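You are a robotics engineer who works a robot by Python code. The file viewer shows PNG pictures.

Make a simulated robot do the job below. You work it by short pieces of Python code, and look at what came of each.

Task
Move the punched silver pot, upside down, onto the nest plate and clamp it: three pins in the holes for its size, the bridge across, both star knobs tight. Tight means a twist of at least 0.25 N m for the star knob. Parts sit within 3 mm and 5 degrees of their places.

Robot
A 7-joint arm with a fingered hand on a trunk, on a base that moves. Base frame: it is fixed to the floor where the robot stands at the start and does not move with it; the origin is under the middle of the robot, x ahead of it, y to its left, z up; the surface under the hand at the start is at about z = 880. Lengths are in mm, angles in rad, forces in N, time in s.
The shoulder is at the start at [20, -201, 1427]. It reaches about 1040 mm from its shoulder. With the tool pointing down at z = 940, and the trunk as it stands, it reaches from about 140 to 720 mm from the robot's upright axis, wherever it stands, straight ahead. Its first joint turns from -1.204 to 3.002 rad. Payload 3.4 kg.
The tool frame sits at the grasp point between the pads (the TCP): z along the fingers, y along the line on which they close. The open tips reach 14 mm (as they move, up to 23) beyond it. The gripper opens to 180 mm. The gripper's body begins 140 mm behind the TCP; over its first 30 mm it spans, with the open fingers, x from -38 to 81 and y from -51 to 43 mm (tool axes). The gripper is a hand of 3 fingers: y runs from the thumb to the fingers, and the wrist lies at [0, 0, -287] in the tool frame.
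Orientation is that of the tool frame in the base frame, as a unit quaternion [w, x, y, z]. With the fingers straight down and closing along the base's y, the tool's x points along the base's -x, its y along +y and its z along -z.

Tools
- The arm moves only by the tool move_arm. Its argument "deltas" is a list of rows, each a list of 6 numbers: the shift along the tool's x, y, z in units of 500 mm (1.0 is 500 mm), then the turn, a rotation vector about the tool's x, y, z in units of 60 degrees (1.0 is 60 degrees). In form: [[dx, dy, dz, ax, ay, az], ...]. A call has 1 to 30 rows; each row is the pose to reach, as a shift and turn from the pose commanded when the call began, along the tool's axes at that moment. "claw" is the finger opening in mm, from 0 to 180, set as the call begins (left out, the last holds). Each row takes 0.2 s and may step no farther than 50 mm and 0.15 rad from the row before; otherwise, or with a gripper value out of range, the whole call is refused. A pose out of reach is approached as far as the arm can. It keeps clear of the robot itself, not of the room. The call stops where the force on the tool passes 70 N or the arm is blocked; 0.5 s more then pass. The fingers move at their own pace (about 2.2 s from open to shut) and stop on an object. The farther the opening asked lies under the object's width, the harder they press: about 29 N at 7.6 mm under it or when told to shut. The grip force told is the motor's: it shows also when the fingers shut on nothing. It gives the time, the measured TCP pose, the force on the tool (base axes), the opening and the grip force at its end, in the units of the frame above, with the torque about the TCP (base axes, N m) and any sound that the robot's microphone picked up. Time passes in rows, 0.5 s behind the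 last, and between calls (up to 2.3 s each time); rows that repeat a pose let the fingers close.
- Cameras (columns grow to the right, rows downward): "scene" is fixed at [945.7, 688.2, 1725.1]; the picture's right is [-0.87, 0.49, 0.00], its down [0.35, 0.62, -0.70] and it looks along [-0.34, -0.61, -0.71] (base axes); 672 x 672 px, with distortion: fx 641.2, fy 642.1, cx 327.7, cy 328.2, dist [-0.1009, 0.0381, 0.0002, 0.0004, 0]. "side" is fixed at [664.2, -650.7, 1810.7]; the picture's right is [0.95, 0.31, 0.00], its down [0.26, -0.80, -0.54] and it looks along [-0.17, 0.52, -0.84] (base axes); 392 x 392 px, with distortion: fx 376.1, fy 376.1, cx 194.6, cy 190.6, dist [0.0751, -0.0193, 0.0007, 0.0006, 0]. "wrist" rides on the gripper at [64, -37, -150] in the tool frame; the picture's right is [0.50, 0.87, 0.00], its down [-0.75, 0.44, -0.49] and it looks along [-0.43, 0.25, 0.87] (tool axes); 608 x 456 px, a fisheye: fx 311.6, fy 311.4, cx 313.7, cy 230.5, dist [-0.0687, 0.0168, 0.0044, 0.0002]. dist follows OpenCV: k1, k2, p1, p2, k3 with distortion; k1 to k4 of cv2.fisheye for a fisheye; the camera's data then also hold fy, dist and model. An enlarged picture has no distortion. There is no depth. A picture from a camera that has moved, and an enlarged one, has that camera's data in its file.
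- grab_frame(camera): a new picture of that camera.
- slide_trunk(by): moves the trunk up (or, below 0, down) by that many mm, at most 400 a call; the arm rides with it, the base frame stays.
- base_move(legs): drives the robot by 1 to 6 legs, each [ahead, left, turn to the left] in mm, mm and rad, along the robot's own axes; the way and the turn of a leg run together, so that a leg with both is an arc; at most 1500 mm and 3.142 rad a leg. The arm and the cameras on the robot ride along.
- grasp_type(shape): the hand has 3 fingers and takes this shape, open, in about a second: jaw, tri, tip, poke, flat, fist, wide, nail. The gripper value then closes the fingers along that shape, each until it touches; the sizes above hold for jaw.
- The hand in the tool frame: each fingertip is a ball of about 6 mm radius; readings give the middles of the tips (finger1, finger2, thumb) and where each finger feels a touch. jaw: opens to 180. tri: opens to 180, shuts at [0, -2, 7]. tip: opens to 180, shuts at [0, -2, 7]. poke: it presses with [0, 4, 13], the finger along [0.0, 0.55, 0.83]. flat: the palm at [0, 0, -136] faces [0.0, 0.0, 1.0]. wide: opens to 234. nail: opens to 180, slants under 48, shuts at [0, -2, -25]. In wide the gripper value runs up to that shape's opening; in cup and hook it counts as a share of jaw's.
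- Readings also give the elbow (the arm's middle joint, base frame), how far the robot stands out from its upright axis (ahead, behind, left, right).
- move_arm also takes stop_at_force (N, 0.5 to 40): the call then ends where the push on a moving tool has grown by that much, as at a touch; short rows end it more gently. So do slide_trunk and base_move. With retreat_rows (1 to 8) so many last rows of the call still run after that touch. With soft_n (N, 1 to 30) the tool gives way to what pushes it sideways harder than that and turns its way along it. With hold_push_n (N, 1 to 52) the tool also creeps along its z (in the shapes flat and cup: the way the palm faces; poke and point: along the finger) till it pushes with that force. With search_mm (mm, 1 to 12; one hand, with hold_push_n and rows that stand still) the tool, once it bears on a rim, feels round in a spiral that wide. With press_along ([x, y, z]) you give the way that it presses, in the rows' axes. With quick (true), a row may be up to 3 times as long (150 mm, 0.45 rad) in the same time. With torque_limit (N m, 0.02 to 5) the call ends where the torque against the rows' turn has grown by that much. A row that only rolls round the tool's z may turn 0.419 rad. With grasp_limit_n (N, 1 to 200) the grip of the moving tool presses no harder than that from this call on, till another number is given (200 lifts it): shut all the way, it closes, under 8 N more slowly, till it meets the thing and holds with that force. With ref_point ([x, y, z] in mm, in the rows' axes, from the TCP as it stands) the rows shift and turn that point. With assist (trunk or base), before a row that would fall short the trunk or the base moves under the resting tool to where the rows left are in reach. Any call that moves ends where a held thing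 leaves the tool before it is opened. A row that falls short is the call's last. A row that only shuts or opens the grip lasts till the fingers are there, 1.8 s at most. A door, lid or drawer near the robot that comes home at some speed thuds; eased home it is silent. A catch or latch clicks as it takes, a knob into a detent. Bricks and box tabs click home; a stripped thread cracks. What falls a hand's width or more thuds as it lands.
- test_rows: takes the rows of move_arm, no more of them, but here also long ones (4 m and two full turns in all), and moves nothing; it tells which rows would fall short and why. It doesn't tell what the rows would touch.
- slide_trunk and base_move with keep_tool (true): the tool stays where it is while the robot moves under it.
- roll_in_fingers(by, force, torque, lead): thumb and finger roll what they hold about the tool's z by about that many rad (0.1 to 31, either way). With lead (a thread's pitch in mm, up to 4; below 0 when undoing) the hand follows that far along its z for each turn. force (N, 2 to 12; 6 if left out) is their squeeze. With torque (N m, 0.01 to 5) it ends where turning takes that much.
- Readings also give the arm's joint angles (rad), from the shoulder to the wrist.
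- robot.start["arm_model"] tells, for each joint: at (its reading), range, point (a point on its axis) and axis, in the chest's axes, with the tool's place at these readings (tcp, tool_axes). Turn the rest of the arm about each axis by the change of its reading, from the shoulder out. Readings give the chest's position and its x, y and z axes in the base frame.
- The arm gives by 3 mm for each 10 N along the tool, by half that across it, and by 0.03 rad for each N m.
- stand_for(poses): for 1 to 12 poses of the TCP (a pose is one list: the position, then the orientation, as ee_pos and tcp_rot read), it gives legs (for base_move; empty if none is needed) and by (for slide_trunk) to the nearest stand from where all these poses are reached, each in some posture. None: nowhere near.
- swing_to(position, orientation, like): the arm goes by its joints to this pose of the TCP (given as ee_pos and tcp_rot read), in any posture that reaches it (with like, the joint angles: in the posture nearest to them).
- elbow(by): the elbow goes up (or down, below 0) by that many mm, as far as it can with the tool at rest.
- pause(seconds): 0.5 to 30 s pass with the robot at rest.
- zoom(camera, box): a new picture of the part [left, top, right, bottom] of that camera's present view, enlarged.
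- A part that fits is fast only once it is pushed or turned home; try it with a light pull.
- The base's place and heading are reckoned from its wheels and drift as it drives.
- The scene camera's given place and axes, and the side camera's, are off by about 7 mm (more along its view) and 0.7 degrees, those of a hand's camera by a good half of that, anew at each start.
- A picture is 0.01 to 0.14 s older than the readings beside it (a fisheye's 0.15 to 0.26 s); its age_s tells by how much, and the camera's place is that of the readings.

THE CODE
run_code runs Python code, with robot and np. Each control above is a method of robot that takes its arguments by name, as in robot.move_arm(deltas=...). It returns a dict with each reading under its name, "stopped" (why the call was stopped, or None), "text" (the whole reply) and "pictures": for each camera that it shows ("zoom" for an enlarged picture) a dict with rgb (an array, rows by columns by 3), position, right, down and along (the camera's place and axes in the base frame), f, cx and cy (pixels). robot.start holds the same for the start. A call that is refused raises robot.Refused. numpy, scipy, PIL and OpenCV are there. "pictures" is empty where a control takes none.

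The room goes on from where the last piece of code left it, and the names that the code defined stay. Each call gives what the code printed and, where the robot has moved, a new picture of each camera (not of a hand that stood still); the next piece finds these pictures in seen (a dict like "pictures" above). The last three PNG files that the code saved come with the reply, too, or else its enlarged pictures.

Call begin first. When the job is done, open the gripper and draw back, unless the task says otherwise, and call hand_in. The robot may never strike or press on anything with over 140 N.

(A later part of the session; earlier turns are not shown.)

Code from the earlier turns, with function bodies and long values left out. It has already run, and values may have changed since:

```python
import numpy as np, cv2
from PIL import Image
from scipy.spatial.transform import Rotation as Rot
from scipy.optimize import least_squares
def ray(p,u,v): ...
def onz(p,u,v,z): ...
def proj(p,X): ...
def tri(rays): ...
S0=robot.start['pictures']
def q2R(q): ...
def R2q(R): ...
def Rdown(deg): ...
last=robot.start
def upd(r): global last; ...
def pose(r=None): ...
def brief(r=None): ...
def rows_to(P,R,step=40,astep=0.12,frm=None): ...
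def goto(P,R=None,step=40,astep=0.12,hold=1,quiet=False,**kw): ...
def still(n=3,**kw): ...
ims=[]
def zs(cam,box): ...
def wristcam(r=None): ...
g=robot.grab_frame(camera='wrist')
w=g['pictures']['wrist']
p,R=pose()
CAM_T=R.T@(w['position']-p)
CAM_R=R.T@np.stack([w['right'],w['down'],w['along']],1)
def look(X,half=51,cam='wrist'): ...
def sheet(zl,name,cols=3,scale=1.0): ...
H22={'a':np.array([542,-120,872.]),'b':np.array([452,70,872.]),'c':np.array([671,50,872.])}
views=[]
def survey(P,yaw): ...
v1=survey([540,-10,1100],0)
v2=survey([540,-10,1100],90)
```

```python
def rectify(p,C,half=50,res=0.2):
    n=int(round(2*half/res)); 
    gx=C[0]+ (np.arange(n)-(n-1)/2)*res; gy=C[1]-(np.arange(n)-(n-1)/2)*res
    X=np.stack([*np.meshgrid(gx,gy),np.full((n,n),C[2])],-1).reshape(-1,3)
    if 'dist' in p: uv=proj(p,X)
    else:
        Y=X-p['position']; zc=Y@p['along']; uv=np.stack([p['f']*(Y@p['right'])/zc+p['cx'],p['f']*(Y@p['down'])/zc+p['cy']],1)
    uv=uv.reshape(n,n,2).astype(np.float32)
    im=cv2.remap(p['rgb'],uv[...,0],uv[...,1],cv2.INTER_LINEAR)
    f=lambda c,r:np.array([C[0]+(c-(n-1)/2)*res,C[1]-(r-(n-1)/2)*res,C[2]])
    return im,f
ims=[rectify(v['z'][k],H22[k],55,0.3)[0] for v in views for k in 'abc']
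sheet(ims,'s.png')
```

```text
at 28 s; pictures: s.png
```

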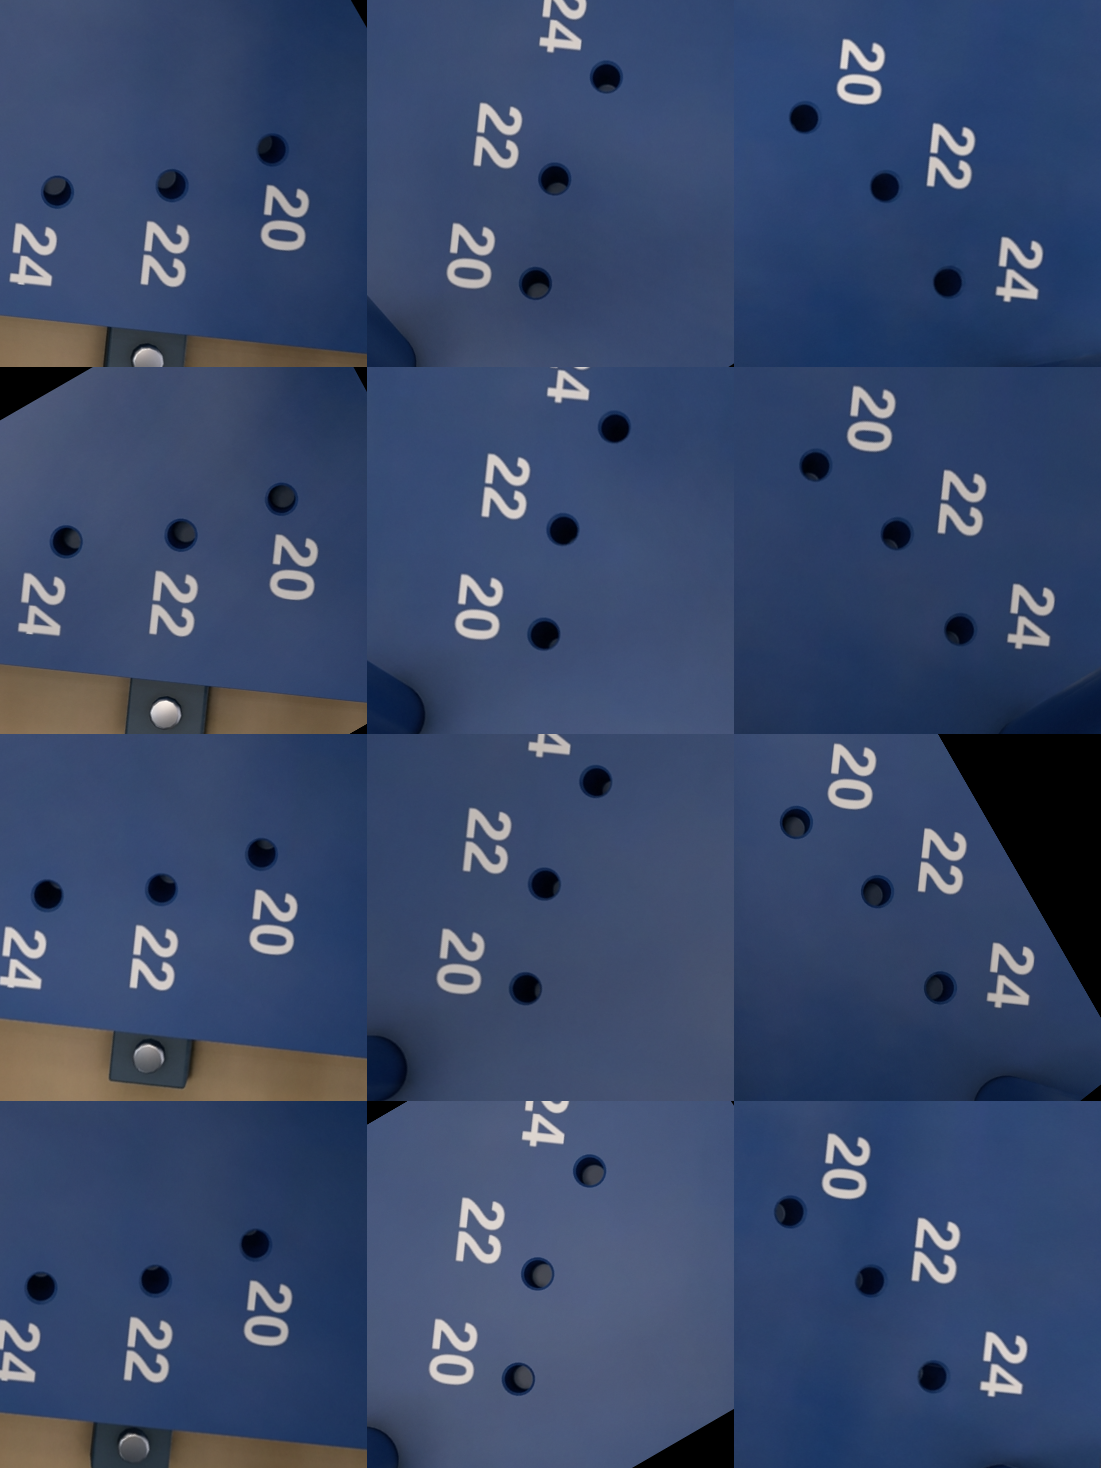

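```python
from scipy import ndimage as ndi
def pproj(p,X):
    Y=np.atleast_2d(X)-p['position']; zc=Y@p['along']; return np.stack([p['f']*(Y@p['right'])/zc+p['cx'],p['f']*(Y@p['down'])/zc+p['cy']],1)
def circfit(g,c0,r0,dr,sign=1,n=72,angs=None):
    # edge where the intensity rises outward (sign=1)
    c=np.array(c0,float); r=r0
    for it in range(3):
        th=np.linspace(0,2*np.pi,n,endpoint=False) if angs is None else np.array(angs); rr=np.arange(r-dr,r+dr,0.25)
        xs=c[0]+np.outer(np.cos(th),rr); ys=c[1]+np.outer(np.sin(th),rr)
        pr=ndi.map_coordinates(g,[ys,xs],order=1); d=sign*ndi.gaussian_filter1d(pr,3,axis=1,order=1)
        k=d.argmax(1); P=np.stack([xs[np.arange(len(th)),k],ys[np.arange(len(th)),k]],1)
        s=least_squares(lambda q:np.hypot(*(P-q[:2]).T)-q[2],[*c,r],loss='cauchy',f_scale=0.5); c=s.x[:2]; r=s.x[2]
    return c,r,np.median(abs(s.fun))
LAB0={'a':{'20':(572.5,-131),'22':(536.5,-142),'24':(497,-142)},'b':{'20':(428,48),'22':(436,84),'24':(456,118)},'c':{'20':(654,83),'22':(681,58),'24':(702,24)}}
def labels(z,k,zp=872,off=(0,0)):
    C=np.array([*(np.mean(list(LAB0[k].values()),0)+off),zp]); res=0.2
    im,f=rectify(z,C,65,res); g=im[...,0].astype(float)
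    valid=ndi.binary_erosion(im.sum(2)>0,iterations=4)
    m=(g>130)&(im[...,2]>130)
    lb,n=ndi.label(ndi.binary_dilation(m,iterations=9)); out={}
    for i in range(1,n+1):
        mk=lb==i; a=(m&mk).sum()*res*res
        if a<70 or a>170 or not valid[mk].all(): continue
        bg=np.median(g[mk&~ndi.binary_dilation(m,iterations=5)]); fg=np.percentile(g[m&mk],70)
        w=np.clip((g-bg)/(fg-bg),0,1)*mk; w=np.clip((w-0.25)*2,0,1)
        r,c=ndi.center_of_mass(w); X=f(c,r)
        nm=min(LAB0[k],key=lambda s:np.hypot(*(X[:2]-off-LAB0[k][s])))
        if np.hypot(*(X[:2]-off-LAB0[k][nm]))<13: out[k+nm]=(X,pproj(z,X)[0],a)
    return out
for v in views:
    v['obs']={}
    for k in 'abc':
        for nm,(X,uv,a) in labels(v['z'][k],k).items(): v['obs']['L'+nm]=(v['z'][k],uv); print(nm,X[:2],round(a),end=' | ')
        im,f=rectify(v['z'][k],H22[k],14,0.1); g=ndi.gaussian_filter(im[...,2].astype(float),1)
        r0,c0=ndi.center_of_mass(ndi.binary_fill_holes(g<0.62*np.median(g)))
        c,r,e=circfit(g,(c0,r0),49,5); X=f(*c); print('H',X[:2],round(r*.1,2),round(e,2))
        v['obs']['H'+k]=(v['z'][k],pproj(v['z'][k],X)[0])
```

```text
a20 [ 572.28 -130.88] 126 | a22 [ 536.21 -141.5 ] 128 | a24 [ 496.72 -141.97] 123 | H [ 538.6  -120.66] 4.96 0.24
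b24 [455.45 118.64] 126 | b22 [436.02  84.09] 130 | b20 [427.98  47.76] 133 | H [453.27  71.37] 4.94 0.24
c20 [653.88  82.98] 138 | c22 [680.82  57.94] 126 | c24 [701.3   23.83] 117 | H [661.26  48.9 ] 4.15 0.39
a20 [ 574.95 -125.6 ] 129 | a22 [ 538.82 -136.28] 129 | a24 [ 499.26 -136.74] 119 | H [ 541.25 -115.43] 4.97 0.24
b24 [457.75 123.68] 125 | b22 [438.41  88.9 ] 132 | b20 [430.44  52.56] 137 | H [455.57  76.46] 4.75 0.99
c20 [657.01  88.98] 132 | c22 [684.16  63.97] 124 | c24 [704.79  29.88] 116 | H [664.65  54.52] 4.34 0.84
a20 [ 568.83 -121.98] 131 | a22 [ 532.88 -132.42] 131 | a24 [ 493.6  -132.75] 123 | H [ 535.36 -111.69] 4.93 0.29
b24 [452.13 127.48] 120 | b22 [432.82  92.67] 126 | b20 [424.93  56.31] 130 | H [450.14  79.97] 4.9 0.25
c20 [651.21  91.78] 137 | c22 [678.24  66.57] 127 | c24 [698.67  32.3 ] 118 | H [659.06  57.75] 4.96 0.29
a20 [ 567.2  -129.18] 125 | a22 [ 531.2 -139.9] 125 | a24 [ 491.73 -140.51] 118 | H [ 533.62 -119.08] 4.94 0.31
b24 [450.27 120.79] 132 | b22 [430.74  85.84] 139 | b20 [422.7   49.27] 145 | H [447.56  73.18] 4.45 0.77
c20 [649.44  84.94] 134 | c22 [676.33  59.84] 130 | c24 [696.62  25.72] 124 | H [659.44  51.13] 4.08 0.92
at 28 s; pictures: none, as the robot has not moved
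```

```python
r=upd(robot.grasp_type(shape='jaw'))
cmd=[np.array([539.8,-8.9,1100.5]),Rdown(270)]
def go(P=None,R=None,step=40,astep=0.14,hold=2,quiet=False,**kw):
    """absolute move, on the tracked commanded pose"""
    global cmd
    P=cmd[0].copy() if P is None else np.array(P,float); R=cmd[1] if R is None else R
    while True:
        rows=rows_to(P,R,step,astep,frm=cmd); n=len(rows)
        more=n+hold>30
        rows=rows[:26] if more else rows+[rows[-1]]*hold
        r=upd(robot.move_arm(deltas=rows,**kw))
        if r['stopped']:
            cmd=list(pose()); break
        e=np.array(rows[-1]); cmd=[cmd[0]+cmd[1]@e[:3]*500,cmd[1]@Rot.from_rotvec(e[3:]*np.radians(60)).as_matrix()]
        if not more: break
    if not quiet:
        brief(r); print('   err',pose()[0]-cmd[0],Rot.from_matrix(pose()[1]@cmd[1].T).as_rotvec(degrees=True))
    return r
def Rtilt(yaw,rx=0,ry=0): return Rot.from_rotvec([rx,ry,0],degrees=True).as_matrix()@Rdown(yaw)
def survey2(P,R,**kw):
    go(P,R,hold=3,**kw)
    v={'ee':pose(),'cmd':[cmd[0].copy(),cmd[1].copy()],'j':last['joint angles'],'z':{k:look(X,60 if P[2]>1000 else 85) for k,X in H22.items()}}
    v['obs']={}
    for k in 'abc':
        for nm,(X,uv,a) in labels(v['z'][k],k).items(): v['obs']['L'+nm]=(v['z'][k],uv)
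    views.append(v); print(len(v['obs']),last['joint angles'],last['chest position']); return v
H22={'a':np.array([537.2,-116.7,872.]),'b':np.array([451.6,75.2,872.]),'c':np.array([660.5,53,872.])}
survey2([550,0,1100],Rdown(270),claw=120)
survey2([550,0,980],Rdown(270))
survey2([550,0,980],Rdown(180))
survey2([550,0,980],Rdown(90))
survey2([550,0,980],Rdown(0))
survey2([550,0,1120],Rdown(0))
survey2([550,0,1120],Rtilt(0,0,20))
survey2([550,0,1120],Rtilt(0,0,-20))
survey2([550,0,1120],Rtilt(0,20,0))
survey2([550,0,1120],Rtilt(0,-20,0))
survey2([550,0,1200],Rdown(0))
```

```text
t 30.6 p [ 550.2    0.3 1100.7] rot [  0.13  -0.25 -89.84] F [-0.8, -0.2, -0.5] T [0.01, -0.01, -0.01] w 102.0 gf 0.0 stop None
   err [0.2 0.3 0.7] [-0.08 -0.24  0.16]
7 [1.52, 0.387, -1.6, 1.41, -1.618, 1.515, -2.119] [4.2, -3.7, 1430.5]
t 32.3 p [550.1   1.  978.8] rot [  0.13  -0.25 -89.84] F [0.5, 0.2, 0.2] T [0.01, -0.03, 0.0] w 117.1 gf 0.0 stop None
   err [ 0.1  1.  -1.2] [-0.08 -0.24  0.16]
6 [1.36, 0.349, -1.672, 1.314, -1.731, 1.353, -2.15] [4.4, -3.7, 1430.5]
t 35.4 p [550.5   1.  981.7] rot [ -0.18   0.54 179.88] F [0.1, 0.0, 0.4] T [0.03, -0.01, -0.01] w 117.1 gf 0.0 stop None
   err [0.5 1.  1.7] [-0.34 -0.11 -0.11]
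6 [1.337, 0.353, -1.62, 1.314, -1.763, 1.396, -0.581] [4.7, -4.1, 1428.3]
t 38.5 p [549.2   1.2 980.6] rot [-0.13  0.   90.  ] F [0.6, -0.5, -0.8] T [-0.01, -0.01, -0.02] w 117.1 gf 0.0 stop None
   err [-0.8  1.2  0.6] [-0.08 -0.08  0.  ]
8 [1.278, 0.356, -1.527, 1.319, -1.831, 1.449, 0.974] [4.7, -4.2, 1428.3]
t 41.6 p [550.7  -0.9 981.7] rot [-0.34 -0.23  0.11] F [-0.5, -0.3, -0.4] T [-0.03, -0.04, 0.01] w 117.1 gf 0.0 stop None
   err [ 0.7 -0.9  1.7] [-0.34 -0.23  0.11]
8 [1.206, 0.353, -1.405, 1.326, -1.923, 1.524, 2.524] [4.7, -4.2, 1428.3]
t 43.1 p [ 550.4    0.4 1121.8] rot [-0.34 -0.23  0.23] F [-0.2, 0.2, 0.6] T [-0.02, 0.01, 0.03] w 117.3 gf 0.0 stop None
   err [0.4 0.4 1.8] [-0.34 -0.23  0.23]
9 [1.377, 0.367, -1.314, 1.414, -1.792, 1.726, 2.574] [5.0, -4.2, 1428.2]
t 44.4 p [ 549.9    1.1 1120.5] rot [ 0.   19.7   0.35] F [0.1, 1.2, -0.2] T [0.02, -0.02, -0.01] w 117.3 gf 0.1 stop None
   err [-0.1  1.1  0.5] [ 0.06 -0.3   0.34]
8 [1.403, 0.225, -1.379, 0.97, -1.56, 1.857, 2.33] [4.1, -3.6, 1431.4]
t 46.3 p [ 549.5    1.6 1123.2] rot [ -0.23 -20.51  -0.12] F [0.3, -0.3, 0.2] T [-0.01, -0.01, 0.01] w 117.3 gf 0.0 stop None
   err [-0.5  1.6  3.2] [-0.21 -0.51 -0.15]
8 [1.435, 0.464, -1.443, 1.766, -2.025, 1.56, 2.847] [3.5, -4.2, 1431.3]
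t 47.8 p [ 547.1    0.7 1121.4] rot [19.7  -0.12  0.23] F [-0.6, -0.2, -0.8] T [0.0, -0.03, -0.01] w 117.3 gf 0.1 stop None
   err [-2.9  0.7  1.4] [-0.3  -0.15  0.21]
9 [1.285, 0.578, -1.274, 1.515, -1.606, 1.422, 2.45] [4.3, -5.1, 1432.0]
t 50.0 p [ 548.8    0.8 1120.2] rot [-20.04  -0.12   0.  ] F [0.8, 0.2, -0.2] T [-0.02, -0.05, -0.04] w 117.3 gf 0.1 stop None
   err [-1.2  0.8  0.2] [-0.04 -0.11  0.02]
9 [1.55, 0.147, -1.602, 1.223, -1.754, 1.84, 2.628] [4.8, -3.2, 1426.2]
t 52.2 p [ 549.     0.4 1199.4] rot [-0.34 -0.34  0.  ] F [-0.5, 0.7, -0.2] T [0.03, 0.0, 0.01] w 117.3 gf 0.1 stop None
   err [-1.   0.4 -0.6] [-0.34 -0.34 -0.  ]
9 [1.613, 0.375, -1.461, 1.398, -1.566, 1.703, 2.595] [4.9, -3.5, 1425.2]
at 52 s; pictures: scene, wrist, side, 090_zoom.png, 091_zoom.png, 092_zoom.png
```

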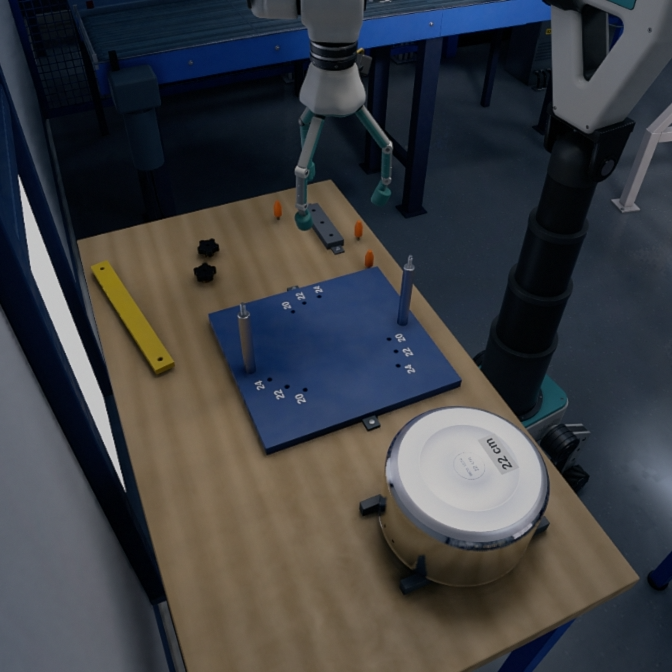

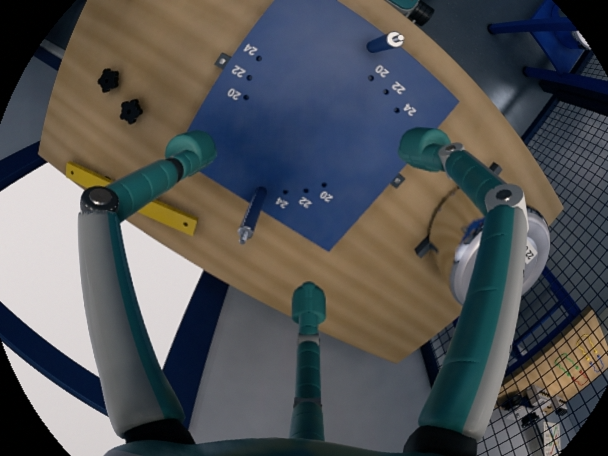

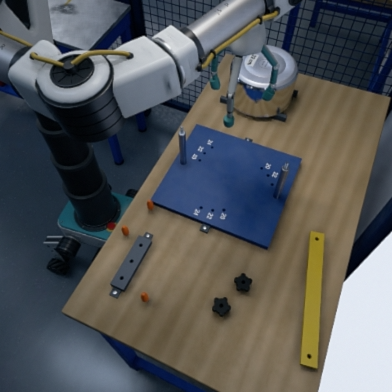

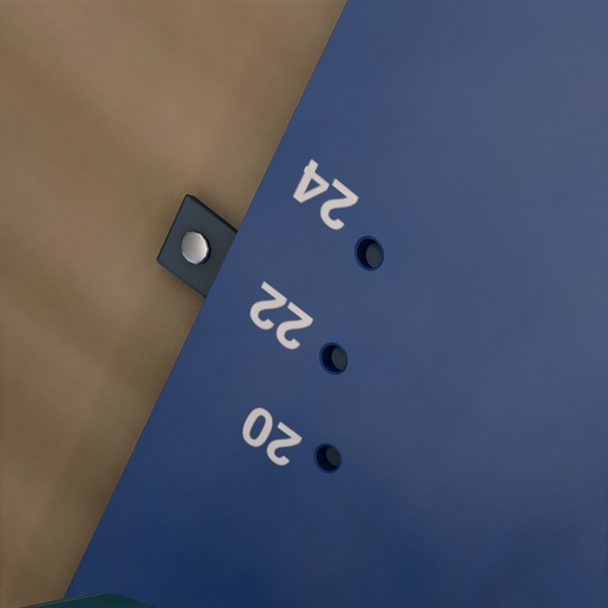

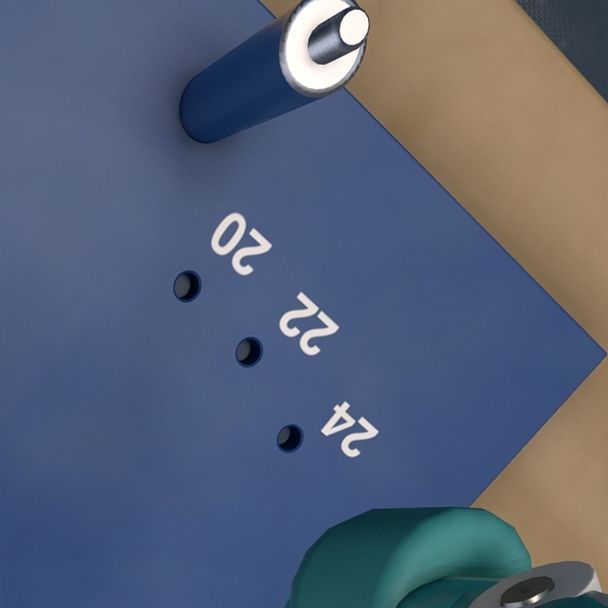

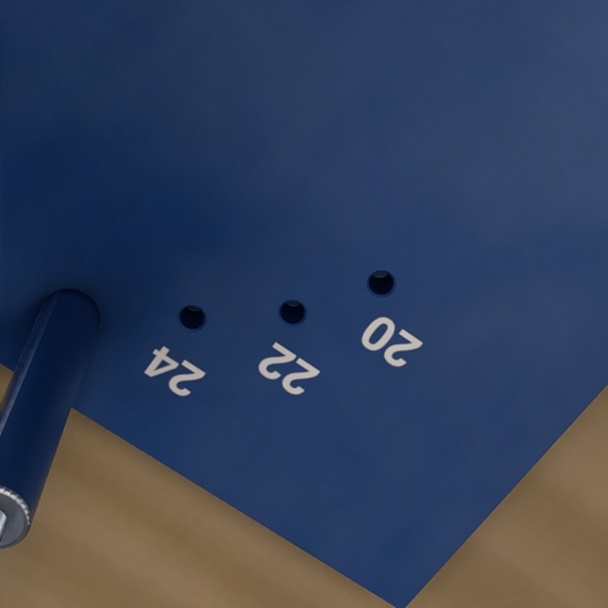

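```python
def orth(M):
    U,_,Vt=np.linalg.svd(M); return U@Vt
def camR(z): return orth(np.stack([z['right'],z['down'],z['along']],1))
# nominal mount averaged over views
Ts=[];Rs=[]
for v in views:
    z=v['z']['a'];p,R=v['ee']; Ts.append(R.T@(z['position']-p)); Rs.append(R.T@camR(z))
print(np.mean(Ts,0),np.std(Ts,0)); CAM_T=np.mean(Ts,0); CAM_R=orth(np.mean(Rs,0))
names=sorted({n for v in views for n in v['obs']})
def xyobs(z,uv): return np.array([(uv[0]-z['cx'])/z['f'],(uv[1]-z['cy'])/z['f']])
P0=np.array([onz(*[(v['obs'][n][0],*v['obs'][n][1]) for v in views if n in v['obs']][0],872)[:2] for n in names])
def unpack(x): return x[:3],x[3:6],x[6:9],x[9:9+2*len(names)].reshape(-1,2),x[9+2*len(names):].reshape(-1,6)
def resid(x,sp=0.7,sr=0.0015,show=False):
    dt,dr,pl,P,E=unpack(x); out=[]
    for v,e in zip(views,E):
        z=v['z']['a']; Rc=camR(z); Rt=Rc@CAM_R.T; pt=z['position']-Rt@CAM_T
        Rt2=Rot.from_rotvec(e[3:]).as_matrix()@Rt; pt2=pt+e[:3]
        Rc2=Rt2@CAM_R@Rot.from_rotvec(dr).as_matrix(); pc=pt2+Rt2@(CAM_T+dt)
        o=[]
        for n,(zz,uv) in v['obs'].items():
            q=P[names.index(n)]; X=np.array([*q,pl[0]+pl[1]*(q[0]-550)+pl[2]*q[1]]); c=Rc2.T@(X-pc)
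            o+=list((c[:2]/c[2]-xyobs(zz,uv))/0.0003)
        out+=o+list(e[:3]/sp)+list(e[3:]/sr)
        if show: print(len(o)//2,'rms',round(np.sqrt(np.mean(np.square(o))),2),'e',e[:3],np.degrees(e[3:]),'true-cmd',(pt2-v['cmd'][0]) if 'cmd' in v else '')
    out+=list(dt/3)+list(dr/0.007)+list(pl[1:]/0.003)
    return np.array(out)
x0=np.r_[np.zeros(6),872,0,0,P0.ravel(),np.zeros(6*len(views))]
s=least_squares(resid,x0,loss='soft_l1',x_scale='jac'); dt,dr,pl,PP,E=unpack(s.x)
resid(s.x,show=True)
cov=np.linalg.inv(s.jac.T@s.jac); sd_=np.sqrt(np.diag(cov))
print('dt',dt,sd_[:3],'dr',np.degrees(dr),np.degrees(sd_[3:6]),'plane',pl[0],pl[1:]*1000,sd_[6])
for n,q in zip(names,PP): print(n,q)
```

```text
[  64.27  -36.6  -150.16] [1.15 1.11 0.61]
12 rms 0.89 e [0.44 0.34 0.41] [0.03 0.02 0.  ] true-cmd 
12 rms 0.99 e [-0.64  0.7  -0.07] [-0.02 -0.   -0.11] true-cmd 
12 rms 0.47 e [-0.1  -1.22  0.84] [0.02 0.02 0.04] true-cmd 
12 rms 3.81 e [-0.01  0.09 -0.27] [ 0.06 -0.02 -0.01] true-cmd 
7 rms 0.16 e [0.11 0.12 0.52] [-0.02  0.01 -0.01] true-cmd [-1.74  0.34  0.09]
6 rms 0.16 e [-0.42  0.61  0.6 ] [-0.01  0.02  0.08] true-cmd [-0.89  2.42 -0.62]
6 rms 0.25 e [ 0.67  0.39 -0.42] [-0.05 -0.03  0.18] true-cmd [-0.28  0.31  1.29]
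8 rms 4.65 e [-0.48 -0.23  0.09] [0.03 0.02 0.08] true-cmd [-0.4   1.54  1.25]
8 rms 0.3 e [-0.53  0.26  0.18] [-0.04  0.    0.24] true-cmd [0.47 0.04 2.03]
9 rms 0.26 e [-0.9   0.43 -0.19] [ 0.06 -0.07 -0.04] true-cmd [-1.01  1.59  1.11]
8 rms 3.61 e [ 0.66 -0.37 -0.91] [ 0.02  0.07 -0.13] true-cmd [-0.79  1.24  1.29]
8 rms 0.31 e [ 0.95  0.04 -1.23] [ 0.01 -0.06 -0.05] true-cmd [-0.14  1.47  2.14]
9 rms 0.2 e [ 0.33 -0.91 -0.78] [-0.05  0.02  0.01] true-cmd [-0.85  0.46  1.05]
9 rms 5.35 e [ 0.34 -0.41 -0.05] [-0.09 -0.03 -0.  ] true-cmd [-1.11  0.62  0.7 ]
9 rms 0.22 e [-0.32 -0.5   0.98] [ 0.01 -0.01 -0.14] true-cmd [-1.42  0.37 -0.22]
dt [ 3.    1.6  -6.03] [0.39 0.4  1.83] dr [-0.37  0.1   0.17] [0.03 0.09 0.14] plane 881.7428112699844 [-0.37 -0.45] 1.9425094001795018
Ha [ 536.82 -115.82]
Hb [452.38  74.96]
Hc [659.93  52.44]
La20 [ 570.15 -126.  ]
La22 [ 534.36 -136.44]
La24 [ 495.21 -136.8 ]
Lb20 [427.36  51.4 ]
Lb22 [435.38  87.5 ]
Lb24 [454.7  121.96]
Lc20 [652.17  86.24]
Lc22 [678.94  61.25]
Lc24 [699.12  27.32]
at 52 s; pictures: none, as the robot has not moved
```

```python
for v in views[4:8]:
    print([z['position'] for z in v['z'].values()], v['ee'][0]+v['ee'][1]@CAM_T, v['cmd'][0]+v['cmd'][1]@CAM_T)
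# drop outliers
def perobs(x):
    dt,dr,pl,P,E=unpack(x); res=[]
    for v,e in zip(views,E):
        z=v['z']['a']; Rc=camR(z); Rt=Rc@CAM_R.T; pt=z['position']-Rt@CAM_T
        Rt2=Rot.from_rotvec(e[3:]).as_matrix()@Rt; pt2=pt+e[:3]
        Rc2=Rt2@CAM_R@Rot.from_rotvec(dr).as_matrix(); pc=pt2+Rt2@(CAM_T+dt)
        for n,(zz,uv) in list(v['obs'].items()):
            q=P[names.index(n)]; X=np.array([*q,pl[0]+pl[1]*(q[0]-550)+pl[2]*q[1]]); c=Rc2.T@(X-pc)
            er=np.linalg.norm((c[:2]/c[2]-xyobs(zz,uv))/0.0003)
            if er>1.8: print('drop',n,er); v['obs'].pop(n)
perobs(s.x)
s=least_squares(resid,s.x,loss='soft_l1',x_scale='jac'); dt,dr,pl,PP,E=unpack(s.x)
resid(s.x,show=True)
print('dt',dt,'dr',np.degrees(dr),'plane',pl[0],pl[1:]*1000)
FEAT={n:np.array([*q,pl[0]]) for n,q in zip(names,PP)}; print({k:v for k,v in FEAT.items() if k[0]=='H'})
CT=CAM_T+dt; CR=CAM_R@Rot.from_rotvec(dr).as_matrix()
def fix(z,tp=None):
    """picture with the calibrated mount; tp = tool pose to use (default: the picture's own reading)"""
    if tp is None:
        Rt=camR(z)@CAM_R.T; pt=z['position']-Rt@CAM_T
    else: pt,Rt=tp
    o=dict(z); Rc=Rt@CR; o['position']=pt+Rt@CT; o['right'],o['down'],o['along']=Rc.T; o['tool']=(pt,Rt); return o
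cmd[0]=cmd[0]+np.array([-0.75,0.95,0.9])
PIN={1:np.array([455,-408,900.]),2:np.array([337,-259,900.]),3:np.array([369,-162,900.])}
go([400,-280,1120],Rdown(0),claw=180)
go([400,-280,1000],Rdown(0),hold=3)
pv=[{k:look(X,40) for k,X in PIN.items()}]; pv[-1]['cmd']=(cmd[0].copy(),cmd[1].copy())
sheet([pv[0][k] for k in PIN],'s.png')
```

```text
[array([ 510.6,   64.7, 1249.4]), array([ 510.6,   64.7, 1249.4]), array([ 510.6,   64.7, 1249.4])] [ 512.79   64.68 1250.61] [ 513.4    64.27 1250.16]
[array([ 512.1,   66.4, 1128.6]), array([ 512.1,   66.4, 1128.6]), array([ 512.1,   66.4, 1128.6])] [ 512.69   65.38 1128.71] [ 513.4    64.27 1130.16]
[array([ 613.2,   37. , 1131.8]), array([ 613.2,   37. , 1131.8]), array([ 613.2,   37. , 1131.8])] [ 614.54   38.37 1131.77] [ 614.27   36.6  1130.16]
[array([ 586.4,  -62. , 1131.6]), array([ 586.4,  -62. , 1131.6]), array([ 586.4,  -62. , 1131.6])] [ 585.58  -62.86 1130.9 ] [ 586.6   -64.27 1130.16]
drop Hc 3.7812073481757467
drop Hc 4.540912356220445
drop Hb 4.475845883971343
drop Hc 18.020396560949845
drop Lb24 10.96684053373553
drop Lc22 14.957229526198352
drop La22 14.35958368674961
drop Lb24 22.616234308983742
11 rms 0.26 e [0.48 0.4  0.37] [0.02 0.03 0.  ] true-cmd 
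11 rms 0.43 e [-0.59  0.7  -0.14] [-0.02  0.01 -0.12] true-cmd 
12 rms 0.24 e [-0.1  -1.12  0.81] [0.   0.02 0.04] true-cmd 
10 rms 0.3 e [-0.06  0.04 -0.22] [ 0.08 -0.02 -0.02] true-cmd 
7 rms 0.18 e [0.13 0.13 0.52] [-0.02  0.01 -0.01] true-cmd [-1.72  0.35  0.09]
6 rms 0.16 e [-0.42  0.61  0.62] [-0.    0.02  0.08] true-cmd [-0.89  2.42 -0.6 ]
6 rms 0.24 e [ 0.68  0.4  -0.41] [-0.04 -0.03  0.18] true-cmd [-0.27  0.32  1.29]
6 rms 0.19 e [-0.49 -0.28  0.08] [0.04 0.01 0.07] true-cmd [-0.41  1.49  1.24]
8 rms 0.28 e [-0.54  0.25  0.19] [-0.03 -0.    0.23] true-cmd [0.46 0.03 2.04]
9 rms 0.25 e [-0.89  0.45 -0.19] [ 0.06 -0.07 -0.04] true-cmd [-1.01  1.6   1.11]
7 rms 0.33 e [ 0.7  -0.25 -0.79] [-0.    0.07 -0.14] true-cmd [-0.75  1.37  1.4 ]
8 rms 0.31 e [ 0.93 -0.   -1.25] [ 0.01 -0.05 -0.05] true-cmd [-0.16  1.43  2.13]
9 rms 0.17 e [ 0.34 -0.96 -0.79] [-0.05  0.01  0.01] true-cmd [-0.83  0.42  1.04]
8 rms 0.37 e [ 0.28 -0.45 -0.02] [-0.07 -0.02  0.01] true-cmd [-1.18  0.58  0.73]
9 rms 0.2 e [-0.31 -0.49  0.97] [ 0.01 -0.01 -0.14] true-cmd [-1.41  0.39 -0.23]
dt [ 3.    1.67 -5.89] dr [-0.37  0.08  0.21] plane 881.6348814342599 [-0.29 -0.33]
{'Ha': array([ 536.73, -115.79,  881.63]), 'Hb': array([452.56,  74.96, 881.63]), 'Hc': array([659.93,  52.48, 881.63])}
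t 55.0 p [ 399.3 -281.2 1119.7] rot [-0.34 -0.46  0.  ] F [0.0, 0.0, -0.3] T [0.0, -0.01, -0.01] w 179.6 gf 0.1 stop None
   err [-0.7 -1.2 -0.3] [-0.34 -0.46  0.  ]
t 56.9 p [ 400.3 -282.1  998.7] rot [-0.34 -0.23  0.  ] F [0.0, 0.0, -0.3] T [0.01, -0.01, 0.0] w 179.6 gf 0.1 stop None
   err [ 0.3 -2.1 -1.3] [-0.34 -0.23  0.  ]
at 57 s; pictures: scene, wrist, side, s.png
```

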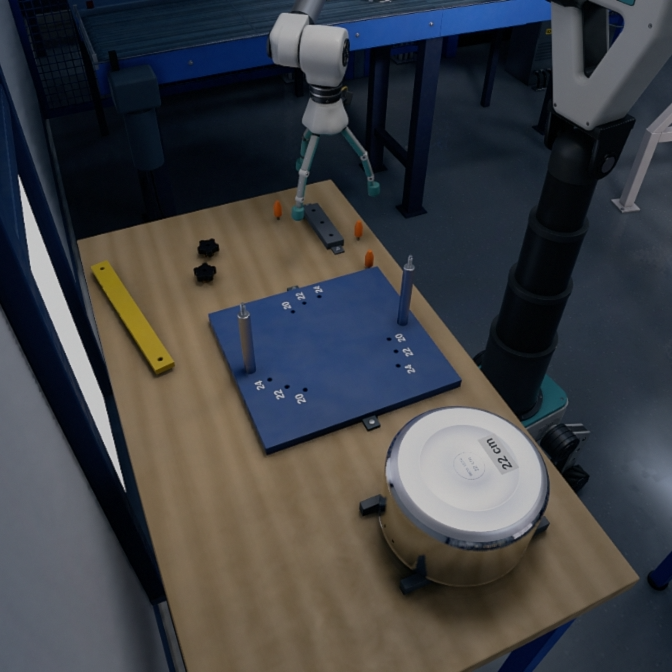

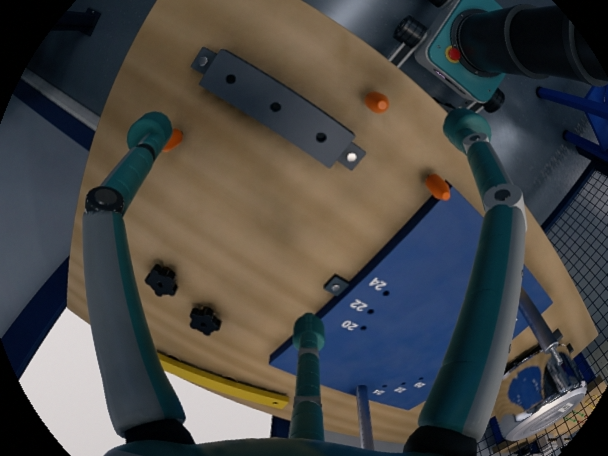

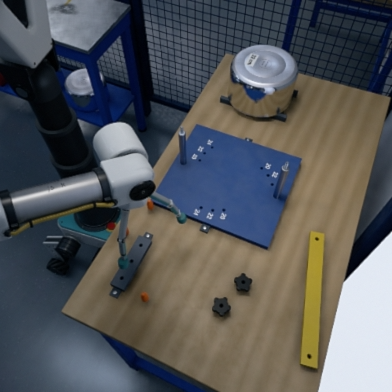

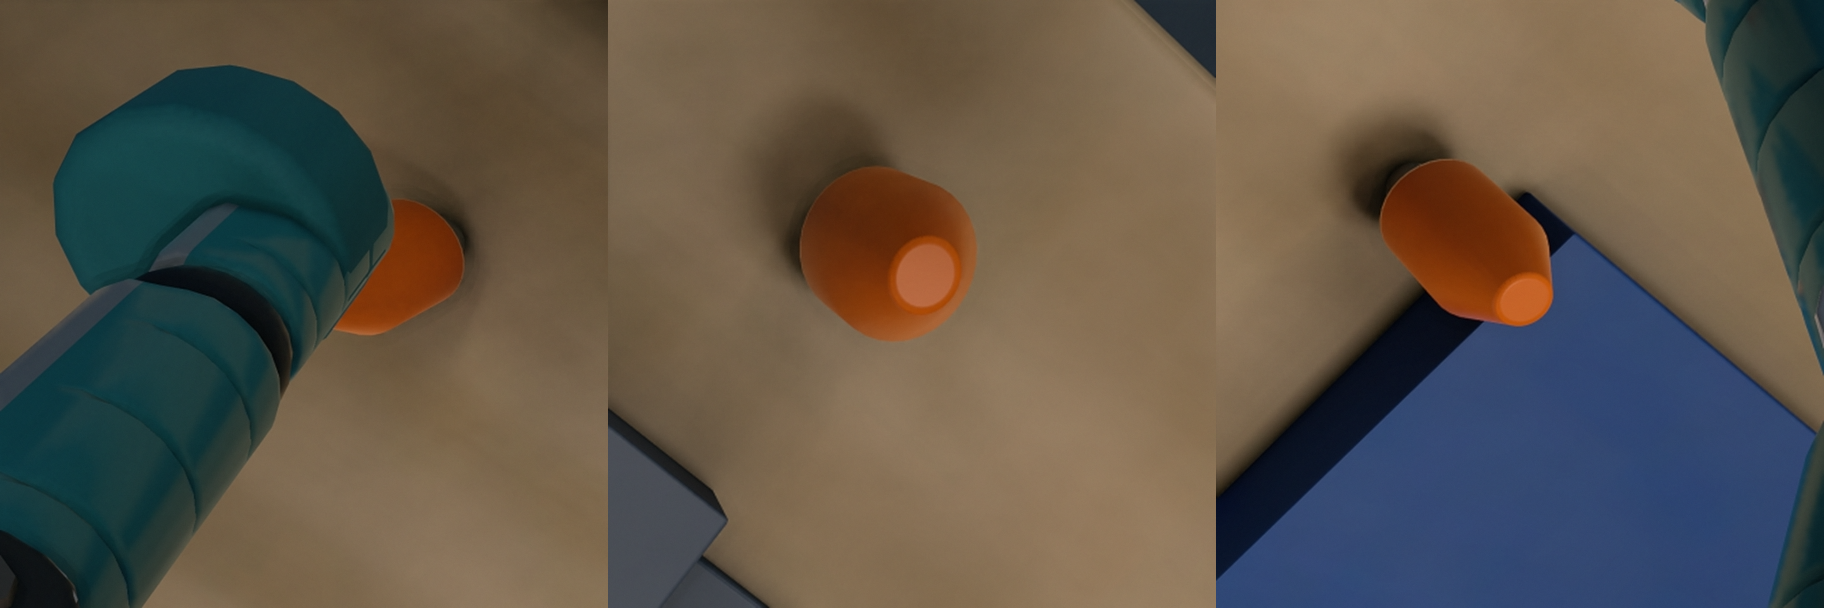

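```python
def pinview(P,R):
    go(P,R,hold=3)
    d={k:look(X,45) for k,X in PIN.items()}; d['cmd']=(cmd[0].copy(),cmd[1].copy()); d['a']=look(FEAT['La22'],60); pv.append(d)
pinview([420,-340,1000],Rdown(0))
pinview([400,-260,1000],Rdown(120))
pinview([400,-260,1000],Rdown(240))
fs={k:look(X-[0,0,10],20,'scene') for k,X in PIN.items()}
sheet([p[k] for p in pv[1:] for k in PIN]+[fs[k] for k in PIN],'s.png',scale=0.6)
```

```text
t 58.1 p [ 420.2 -339.8 1000.2] rot [-0.34 -0.23  0.  ] F [-0.1, 0.9, 0.6] T [0.0, 0.05, 0.02] w 179.6 gf 0.0 stop None
   err [0.2 0.2 0.2] [-0.34 -0.23  0.  ]
t 61.7 p [ 400.8 -260.5 1000.8] rot [  0.    -0.14 120.  ] F [-0.7, 0.5, -0.5] T [0.03, 0.01, 0.0] w 179.6 gf 0.1 stop None
   err [ 0.8 -0.5  0.8] [ 0.1  -0.06 -0.  ]
t 65.7 p [ 402.1 -260.2 1000.4] rot [   0.28   -0.28 -120.15] F [-1.1, -0.3, -0.3] T [0.0, 0.0, 0.0] w 179.6 gf 0.0 stop None
   err [ 2.1 -0.2  0.4] [-0.08 -0.31 -0.16]
at 66 s; pictures: scene, wrist, side, s.png
```

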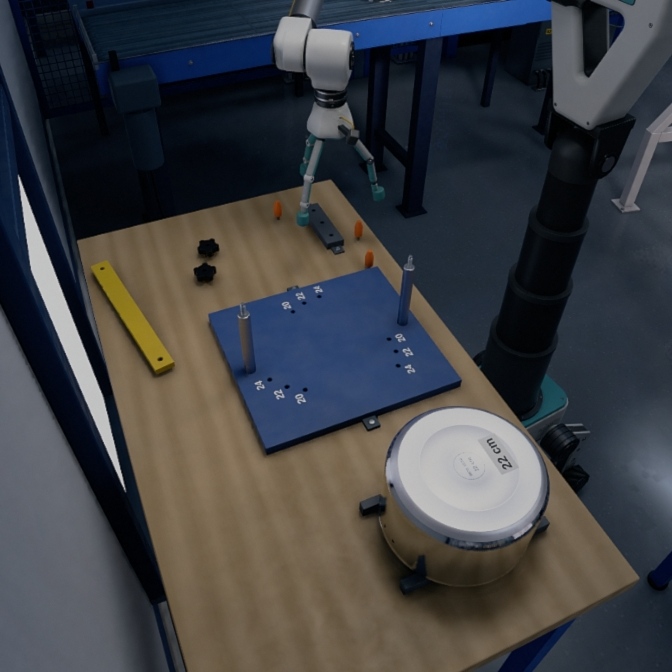

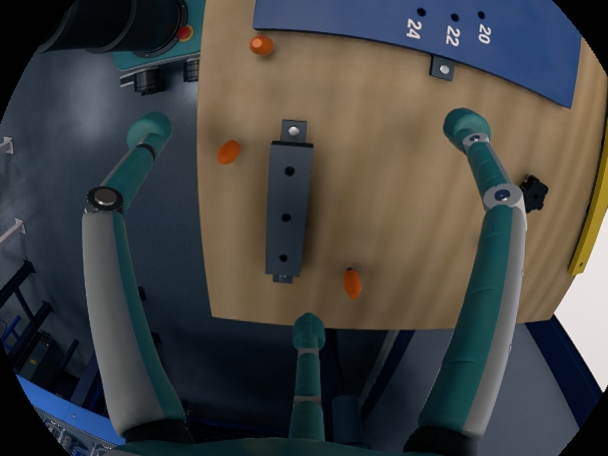

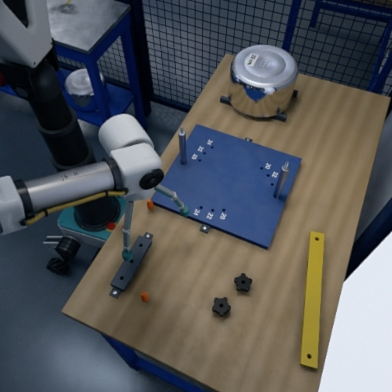

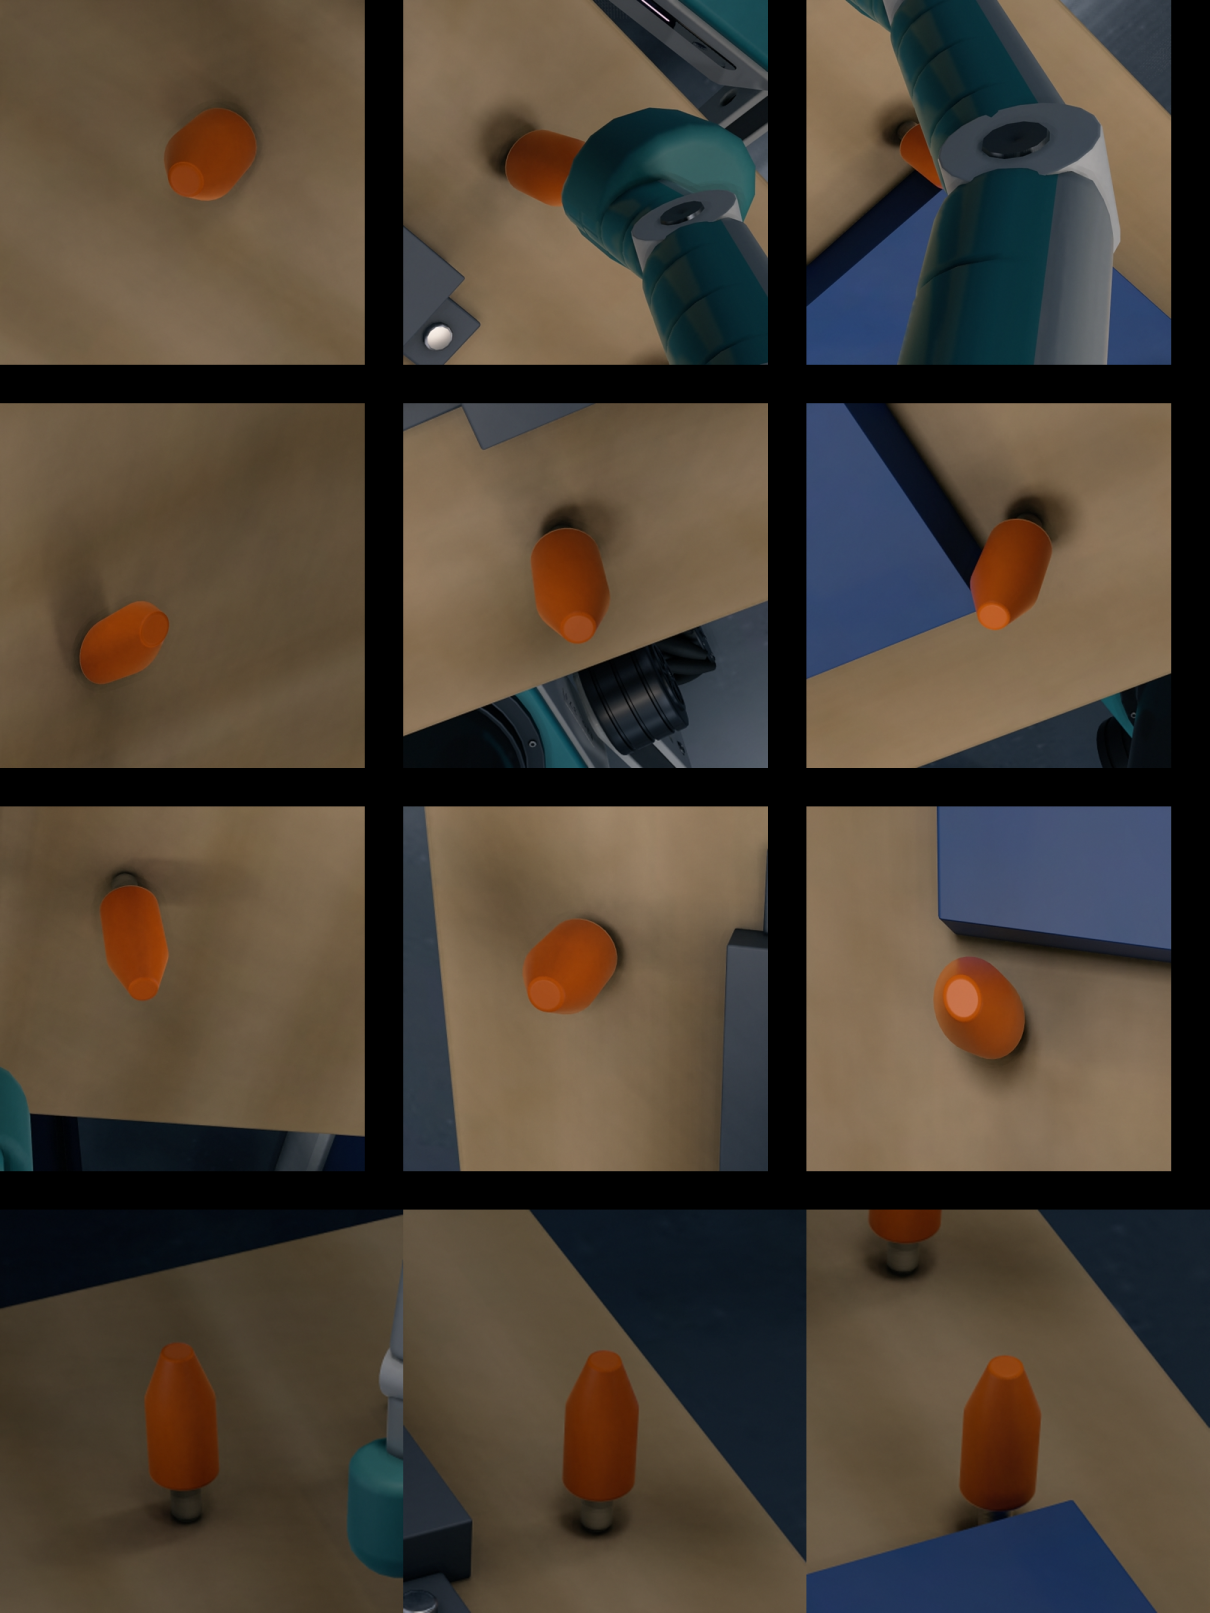

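```python
def orange(rgb):
    f=rgb.astype(float)+1; 
    sc_=(f[...,0]-f[...,2])/(f[...,0]+f[...,2]); rg=f[...,0]/f[...,1]
    return ndi.gaussian_filter(rg,0.8)
def pin_contour(z,X,thr=1.62):
    m=orange(z['rgb'])>thr; m&=z['rgb'][...,0]>45
    m=ndi.binary_fill_holes(ndi.binary_opening(m,iterations=2)); lb,n=ndi.label(m)
    uv=pproj(z,X)[0]; cs=ndi.center_of_mass(m,lb,range(1,n+1)); ar=ndi.sum(m,lb,range(1,n+1))
    i=min([i for i in range(n) if ar[i]>800],key=lambda i:np.hypot(cs[i][1]-uv[0],cs[i][0]-uv[1]))
    c=cv2.findContours((lb==i+1).astype(np.uint8),cv2.RETR_EXTERNAL,cv2.CHAIN_APPROX_NONE)[0][0][:,0].astype(float)
    return c
TH=np.linspace(0,2*np.pi,48,endpoint=False); DIRS=np.stack([np.cos(TH),np.sin(TH)],1)
def circ3(C,r,ax=(0,0,1),n=72):
    ax=np.array(ax,float); ax/=np.linalg.norm(ax); a=np.cross(ax,[0,1,0.]); a/=np.linalg.norm(a); b=np.cross(ax,a)
    t=np.linspace(0,2*np.pi,n,endpoint=False); return np.array(C)+r*(np.outer(np.cos(t),a)+np.outer(np.sin(t),b))
def support(P): return (P@DIRS.T).max(0)
def avgtool(z,c):
    p,R=fix(z)['tool']; return (0.5*(p+c[0]),R)
use=[(0,2),(0,3),(1,1),(2,1),(2,2),(2,3),(3,1),(3,2),(3,3)]
data=[]
for i,k in use:
    z_=fix(pv[i][k],avgtool(pv[i][k],pv[i]['cmd'])); data.append((i,k,z_,support(pin_contour(z_,PIN[k]))+0.5))
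def pinres(x):
    xy=x[:6].reshape(3,2); zb,zc,zt,r,rt=x[6:11]; e=x[11:].reshape(-1,3); out=[]
    for i,k,z_,sp in data:
        c=xy[k-1]; M=np.vstack([circ3([*c,zb],r),circ3([*c,zc],r),circ3([*c,zt],rt)])-e[i]
        out+=list((support(pproj(z_,M))-sp)/3)
    return np.r_[out,e.ravel()/0.7]
s2=least_squares(pinres,np.r_[455,-408,337,-259,369,-162,878,905,918,8,3.5,np.zeros(12)],loss='soft_l1')
print(s2.x[:11],s2.x[11:].reshape(-1,3),np.sqrt(np.mean(s2.fun**2))*3)
for k in PIN: PIN[k]=np.array([*s2.x[2*k-2:2*k],s2.x[8]])
# calibrate fixed cameras on labels + pins
fsl={k:look(FEAT['L'+k+'22'],40,'scene') for k in 'abc'}
fdl={k:look(FEAT['L'+k+'22'],25,'side') for k in 'abc'}
sheet([rectify(z_[k],FEAT['L'+k+'22'],60,0.3)[0] for z_ in (fsl,fdl) for k in 'abc'],'s.png')
```

```text
[ 448.65 -408.09  328.51 -256.56  362.4  -159.72  875.13  896.77  911.21    8.91    3.97] [[-0.16 -1.03 -0.19]
 [-0.13  0.29 -0.07]
 [ 0.06  0.5  -0.06]
 [ 0.24 -0.1   0.34]] 0.6628470060835202
at 66 s; pictures: s.png
```

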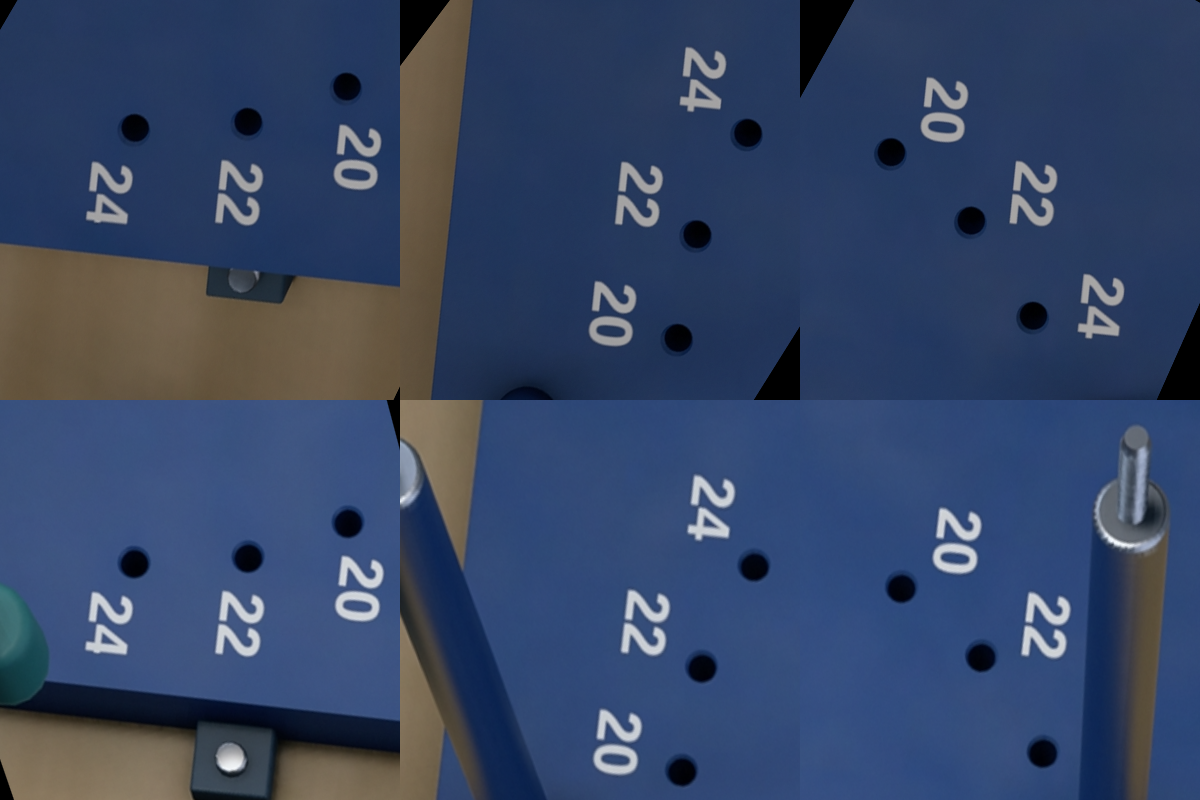

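```python
def labels2(z,k,thr=110):
    C=np.mean([FEAT['L'+k+s_] for s_ in ('20','22','24')],0); res=0.2
    im,f=rectify(z,C,70,res); g=im[...,0].astype(float)
    valid=ndi.binary_erosion(im.sum(2)>0,iterations=4)
    m=(g>thr)&(im[...,2]>thr)
    lb,n=ndi.label(ndi.binary_dilation(m,iterations=9)); out={}
    for i in range(1,n+1):
        mk=lb==i; a=(m&mk).sum()*res*res
        if a<95 or a>190 or not valid[mk].all(): continue
        bg=np.median(g[mk&~ndi.binary_dilation(m,iterations=5)]); fg=np.percentile(g[m&mk],70)
        w=np.clip((g-bg)/(fg-bg),0,1)*mk; w=np.clip((w-0.25)*2,0,1)
        r,c=ndi.center_of_mass(w); X=f(c,r)
        nm=min(('20','22','24'),key=lambda s_:np.linalg.norm(X-FEAT['L'+k+s_]))
        if np.linalg.norm(X-FEAT['L'+k+nm])<16: out['L'+k+nm]=pproj(z,X)[0]
    return out
fd={k:look(X-[0,0,15],14,'side') for k,X in PIN.items()}
def apply6(z,x):
    o=dict(z); o['position']=z['position']+x[:3]; Rc=Rot.from_rotvec(x[3:6]).as_matrix()@camR(z); o['right'],o['down'],o['along']=Rc.T; return o
FIXC={}
zb,zc,zt,pr,prt=s2.x[6:11]
for cam,L,Pz in (('scene',fsl,fs),('side',fdl,fd)):
    ob=[(L[k],n,uv) for k in 'abc' for n,uv in labels2(L[k],k).items()]
    pb=[]
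    for k in PIN:
        try: pb.append((k,Pz[k],support(pin_contour(Pz[k],PIN[k]-[0,0,15]))+0.5))
        except Exception as e: print('no pin',k)
    def rs(x):
        out=[]
        for z_,n,uv in ob: out+=list((pproj(apply6(z_,x),FEAT[n])[0]-uv)/z_['f']*1100/0.15)
        for k,z_,sp in pb:
            c=PIN[k][:2]; M=np.vstack([circ3([*c,zb],pr),circ3([*c,zc],pr),circ3([*c,zt],prt)])
            out+=list((support(pproj(apply6(z_,x),M))-sp)/z_['f']*1100/2.0)
        return np.r_[out,x[:3]/7,x[3:]/0.012]
    s3=least_squares(rs,np.zeros(6),loss='soft_l1',x_scale=[1,1,1,.001,.001,.001]); FIXC[cam]=s3.x
    print(cam,len(ob),s3.x[:3],np.degrees(s3.x[3:]),np.round(s3.fun[:2*len(ob)]*0.15,2),[round(float(np.sqrt(np.mean(a**2))*2),2) for a in s3.fun[2*len(ob):-6].reshape(len(pb),-1)])
def flook(X,half,cam): return apply6(look(X,half,cam),FIXC[cam])
def draw(z,Ms,col=(0,255,0),gain=1.0):
    im=np.clip(z['rgb']*float(gain),0,255).astype(np.uint8).copy()
    for M in Ms:
        uv=pproj(z,M) if 'dist' not in z else proj(z,M)
        for u,v in uv:
            if -5<u<im.shape[1]+5 and -5<v<im.shape[0]+5: cv2.circle(im,(int(round(u*8)),int(round(v*8))),6,col,-1,cv2.LINE_AA,3)
    return im
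ims=[]
for k in (1,2):
    c=PIN[k][:2]; ims.append(draw(apply6(fs[k],FIXC['scene']),[circ3([*c,zb],pr),circ3([*c,zc],pr),circ3([*c,zt],prt),circ3([*c,863],4,n=24)],gain=2))
sheet(ims,'s.png',cols=2)
```

```text
scene 9 [-0.36 -2.53  2.54] [ 0.12  0.37 -0.29] [ 0.05  0.03  0.05  0.09  0.02  0.13 -0.   -0.05  0.01  0.03  0.02  0.05  0.01 -0.02 -0.03 -0.03 -0.06 -0.04] [0.14, 0.35, 0.41]
side 8 [-4.28  6.07 -2.58] [0.15 0.23 0.43] [-0.01 -0.16  0.06 -0.21  0.12 -0.23  0.09  0.03  0.13 -0.03  0.14 -0.07 -0.21  0.1  -0.28  0.05] [0.72, 11.04, 1.01]
at 66 s; pictures: s.png
```

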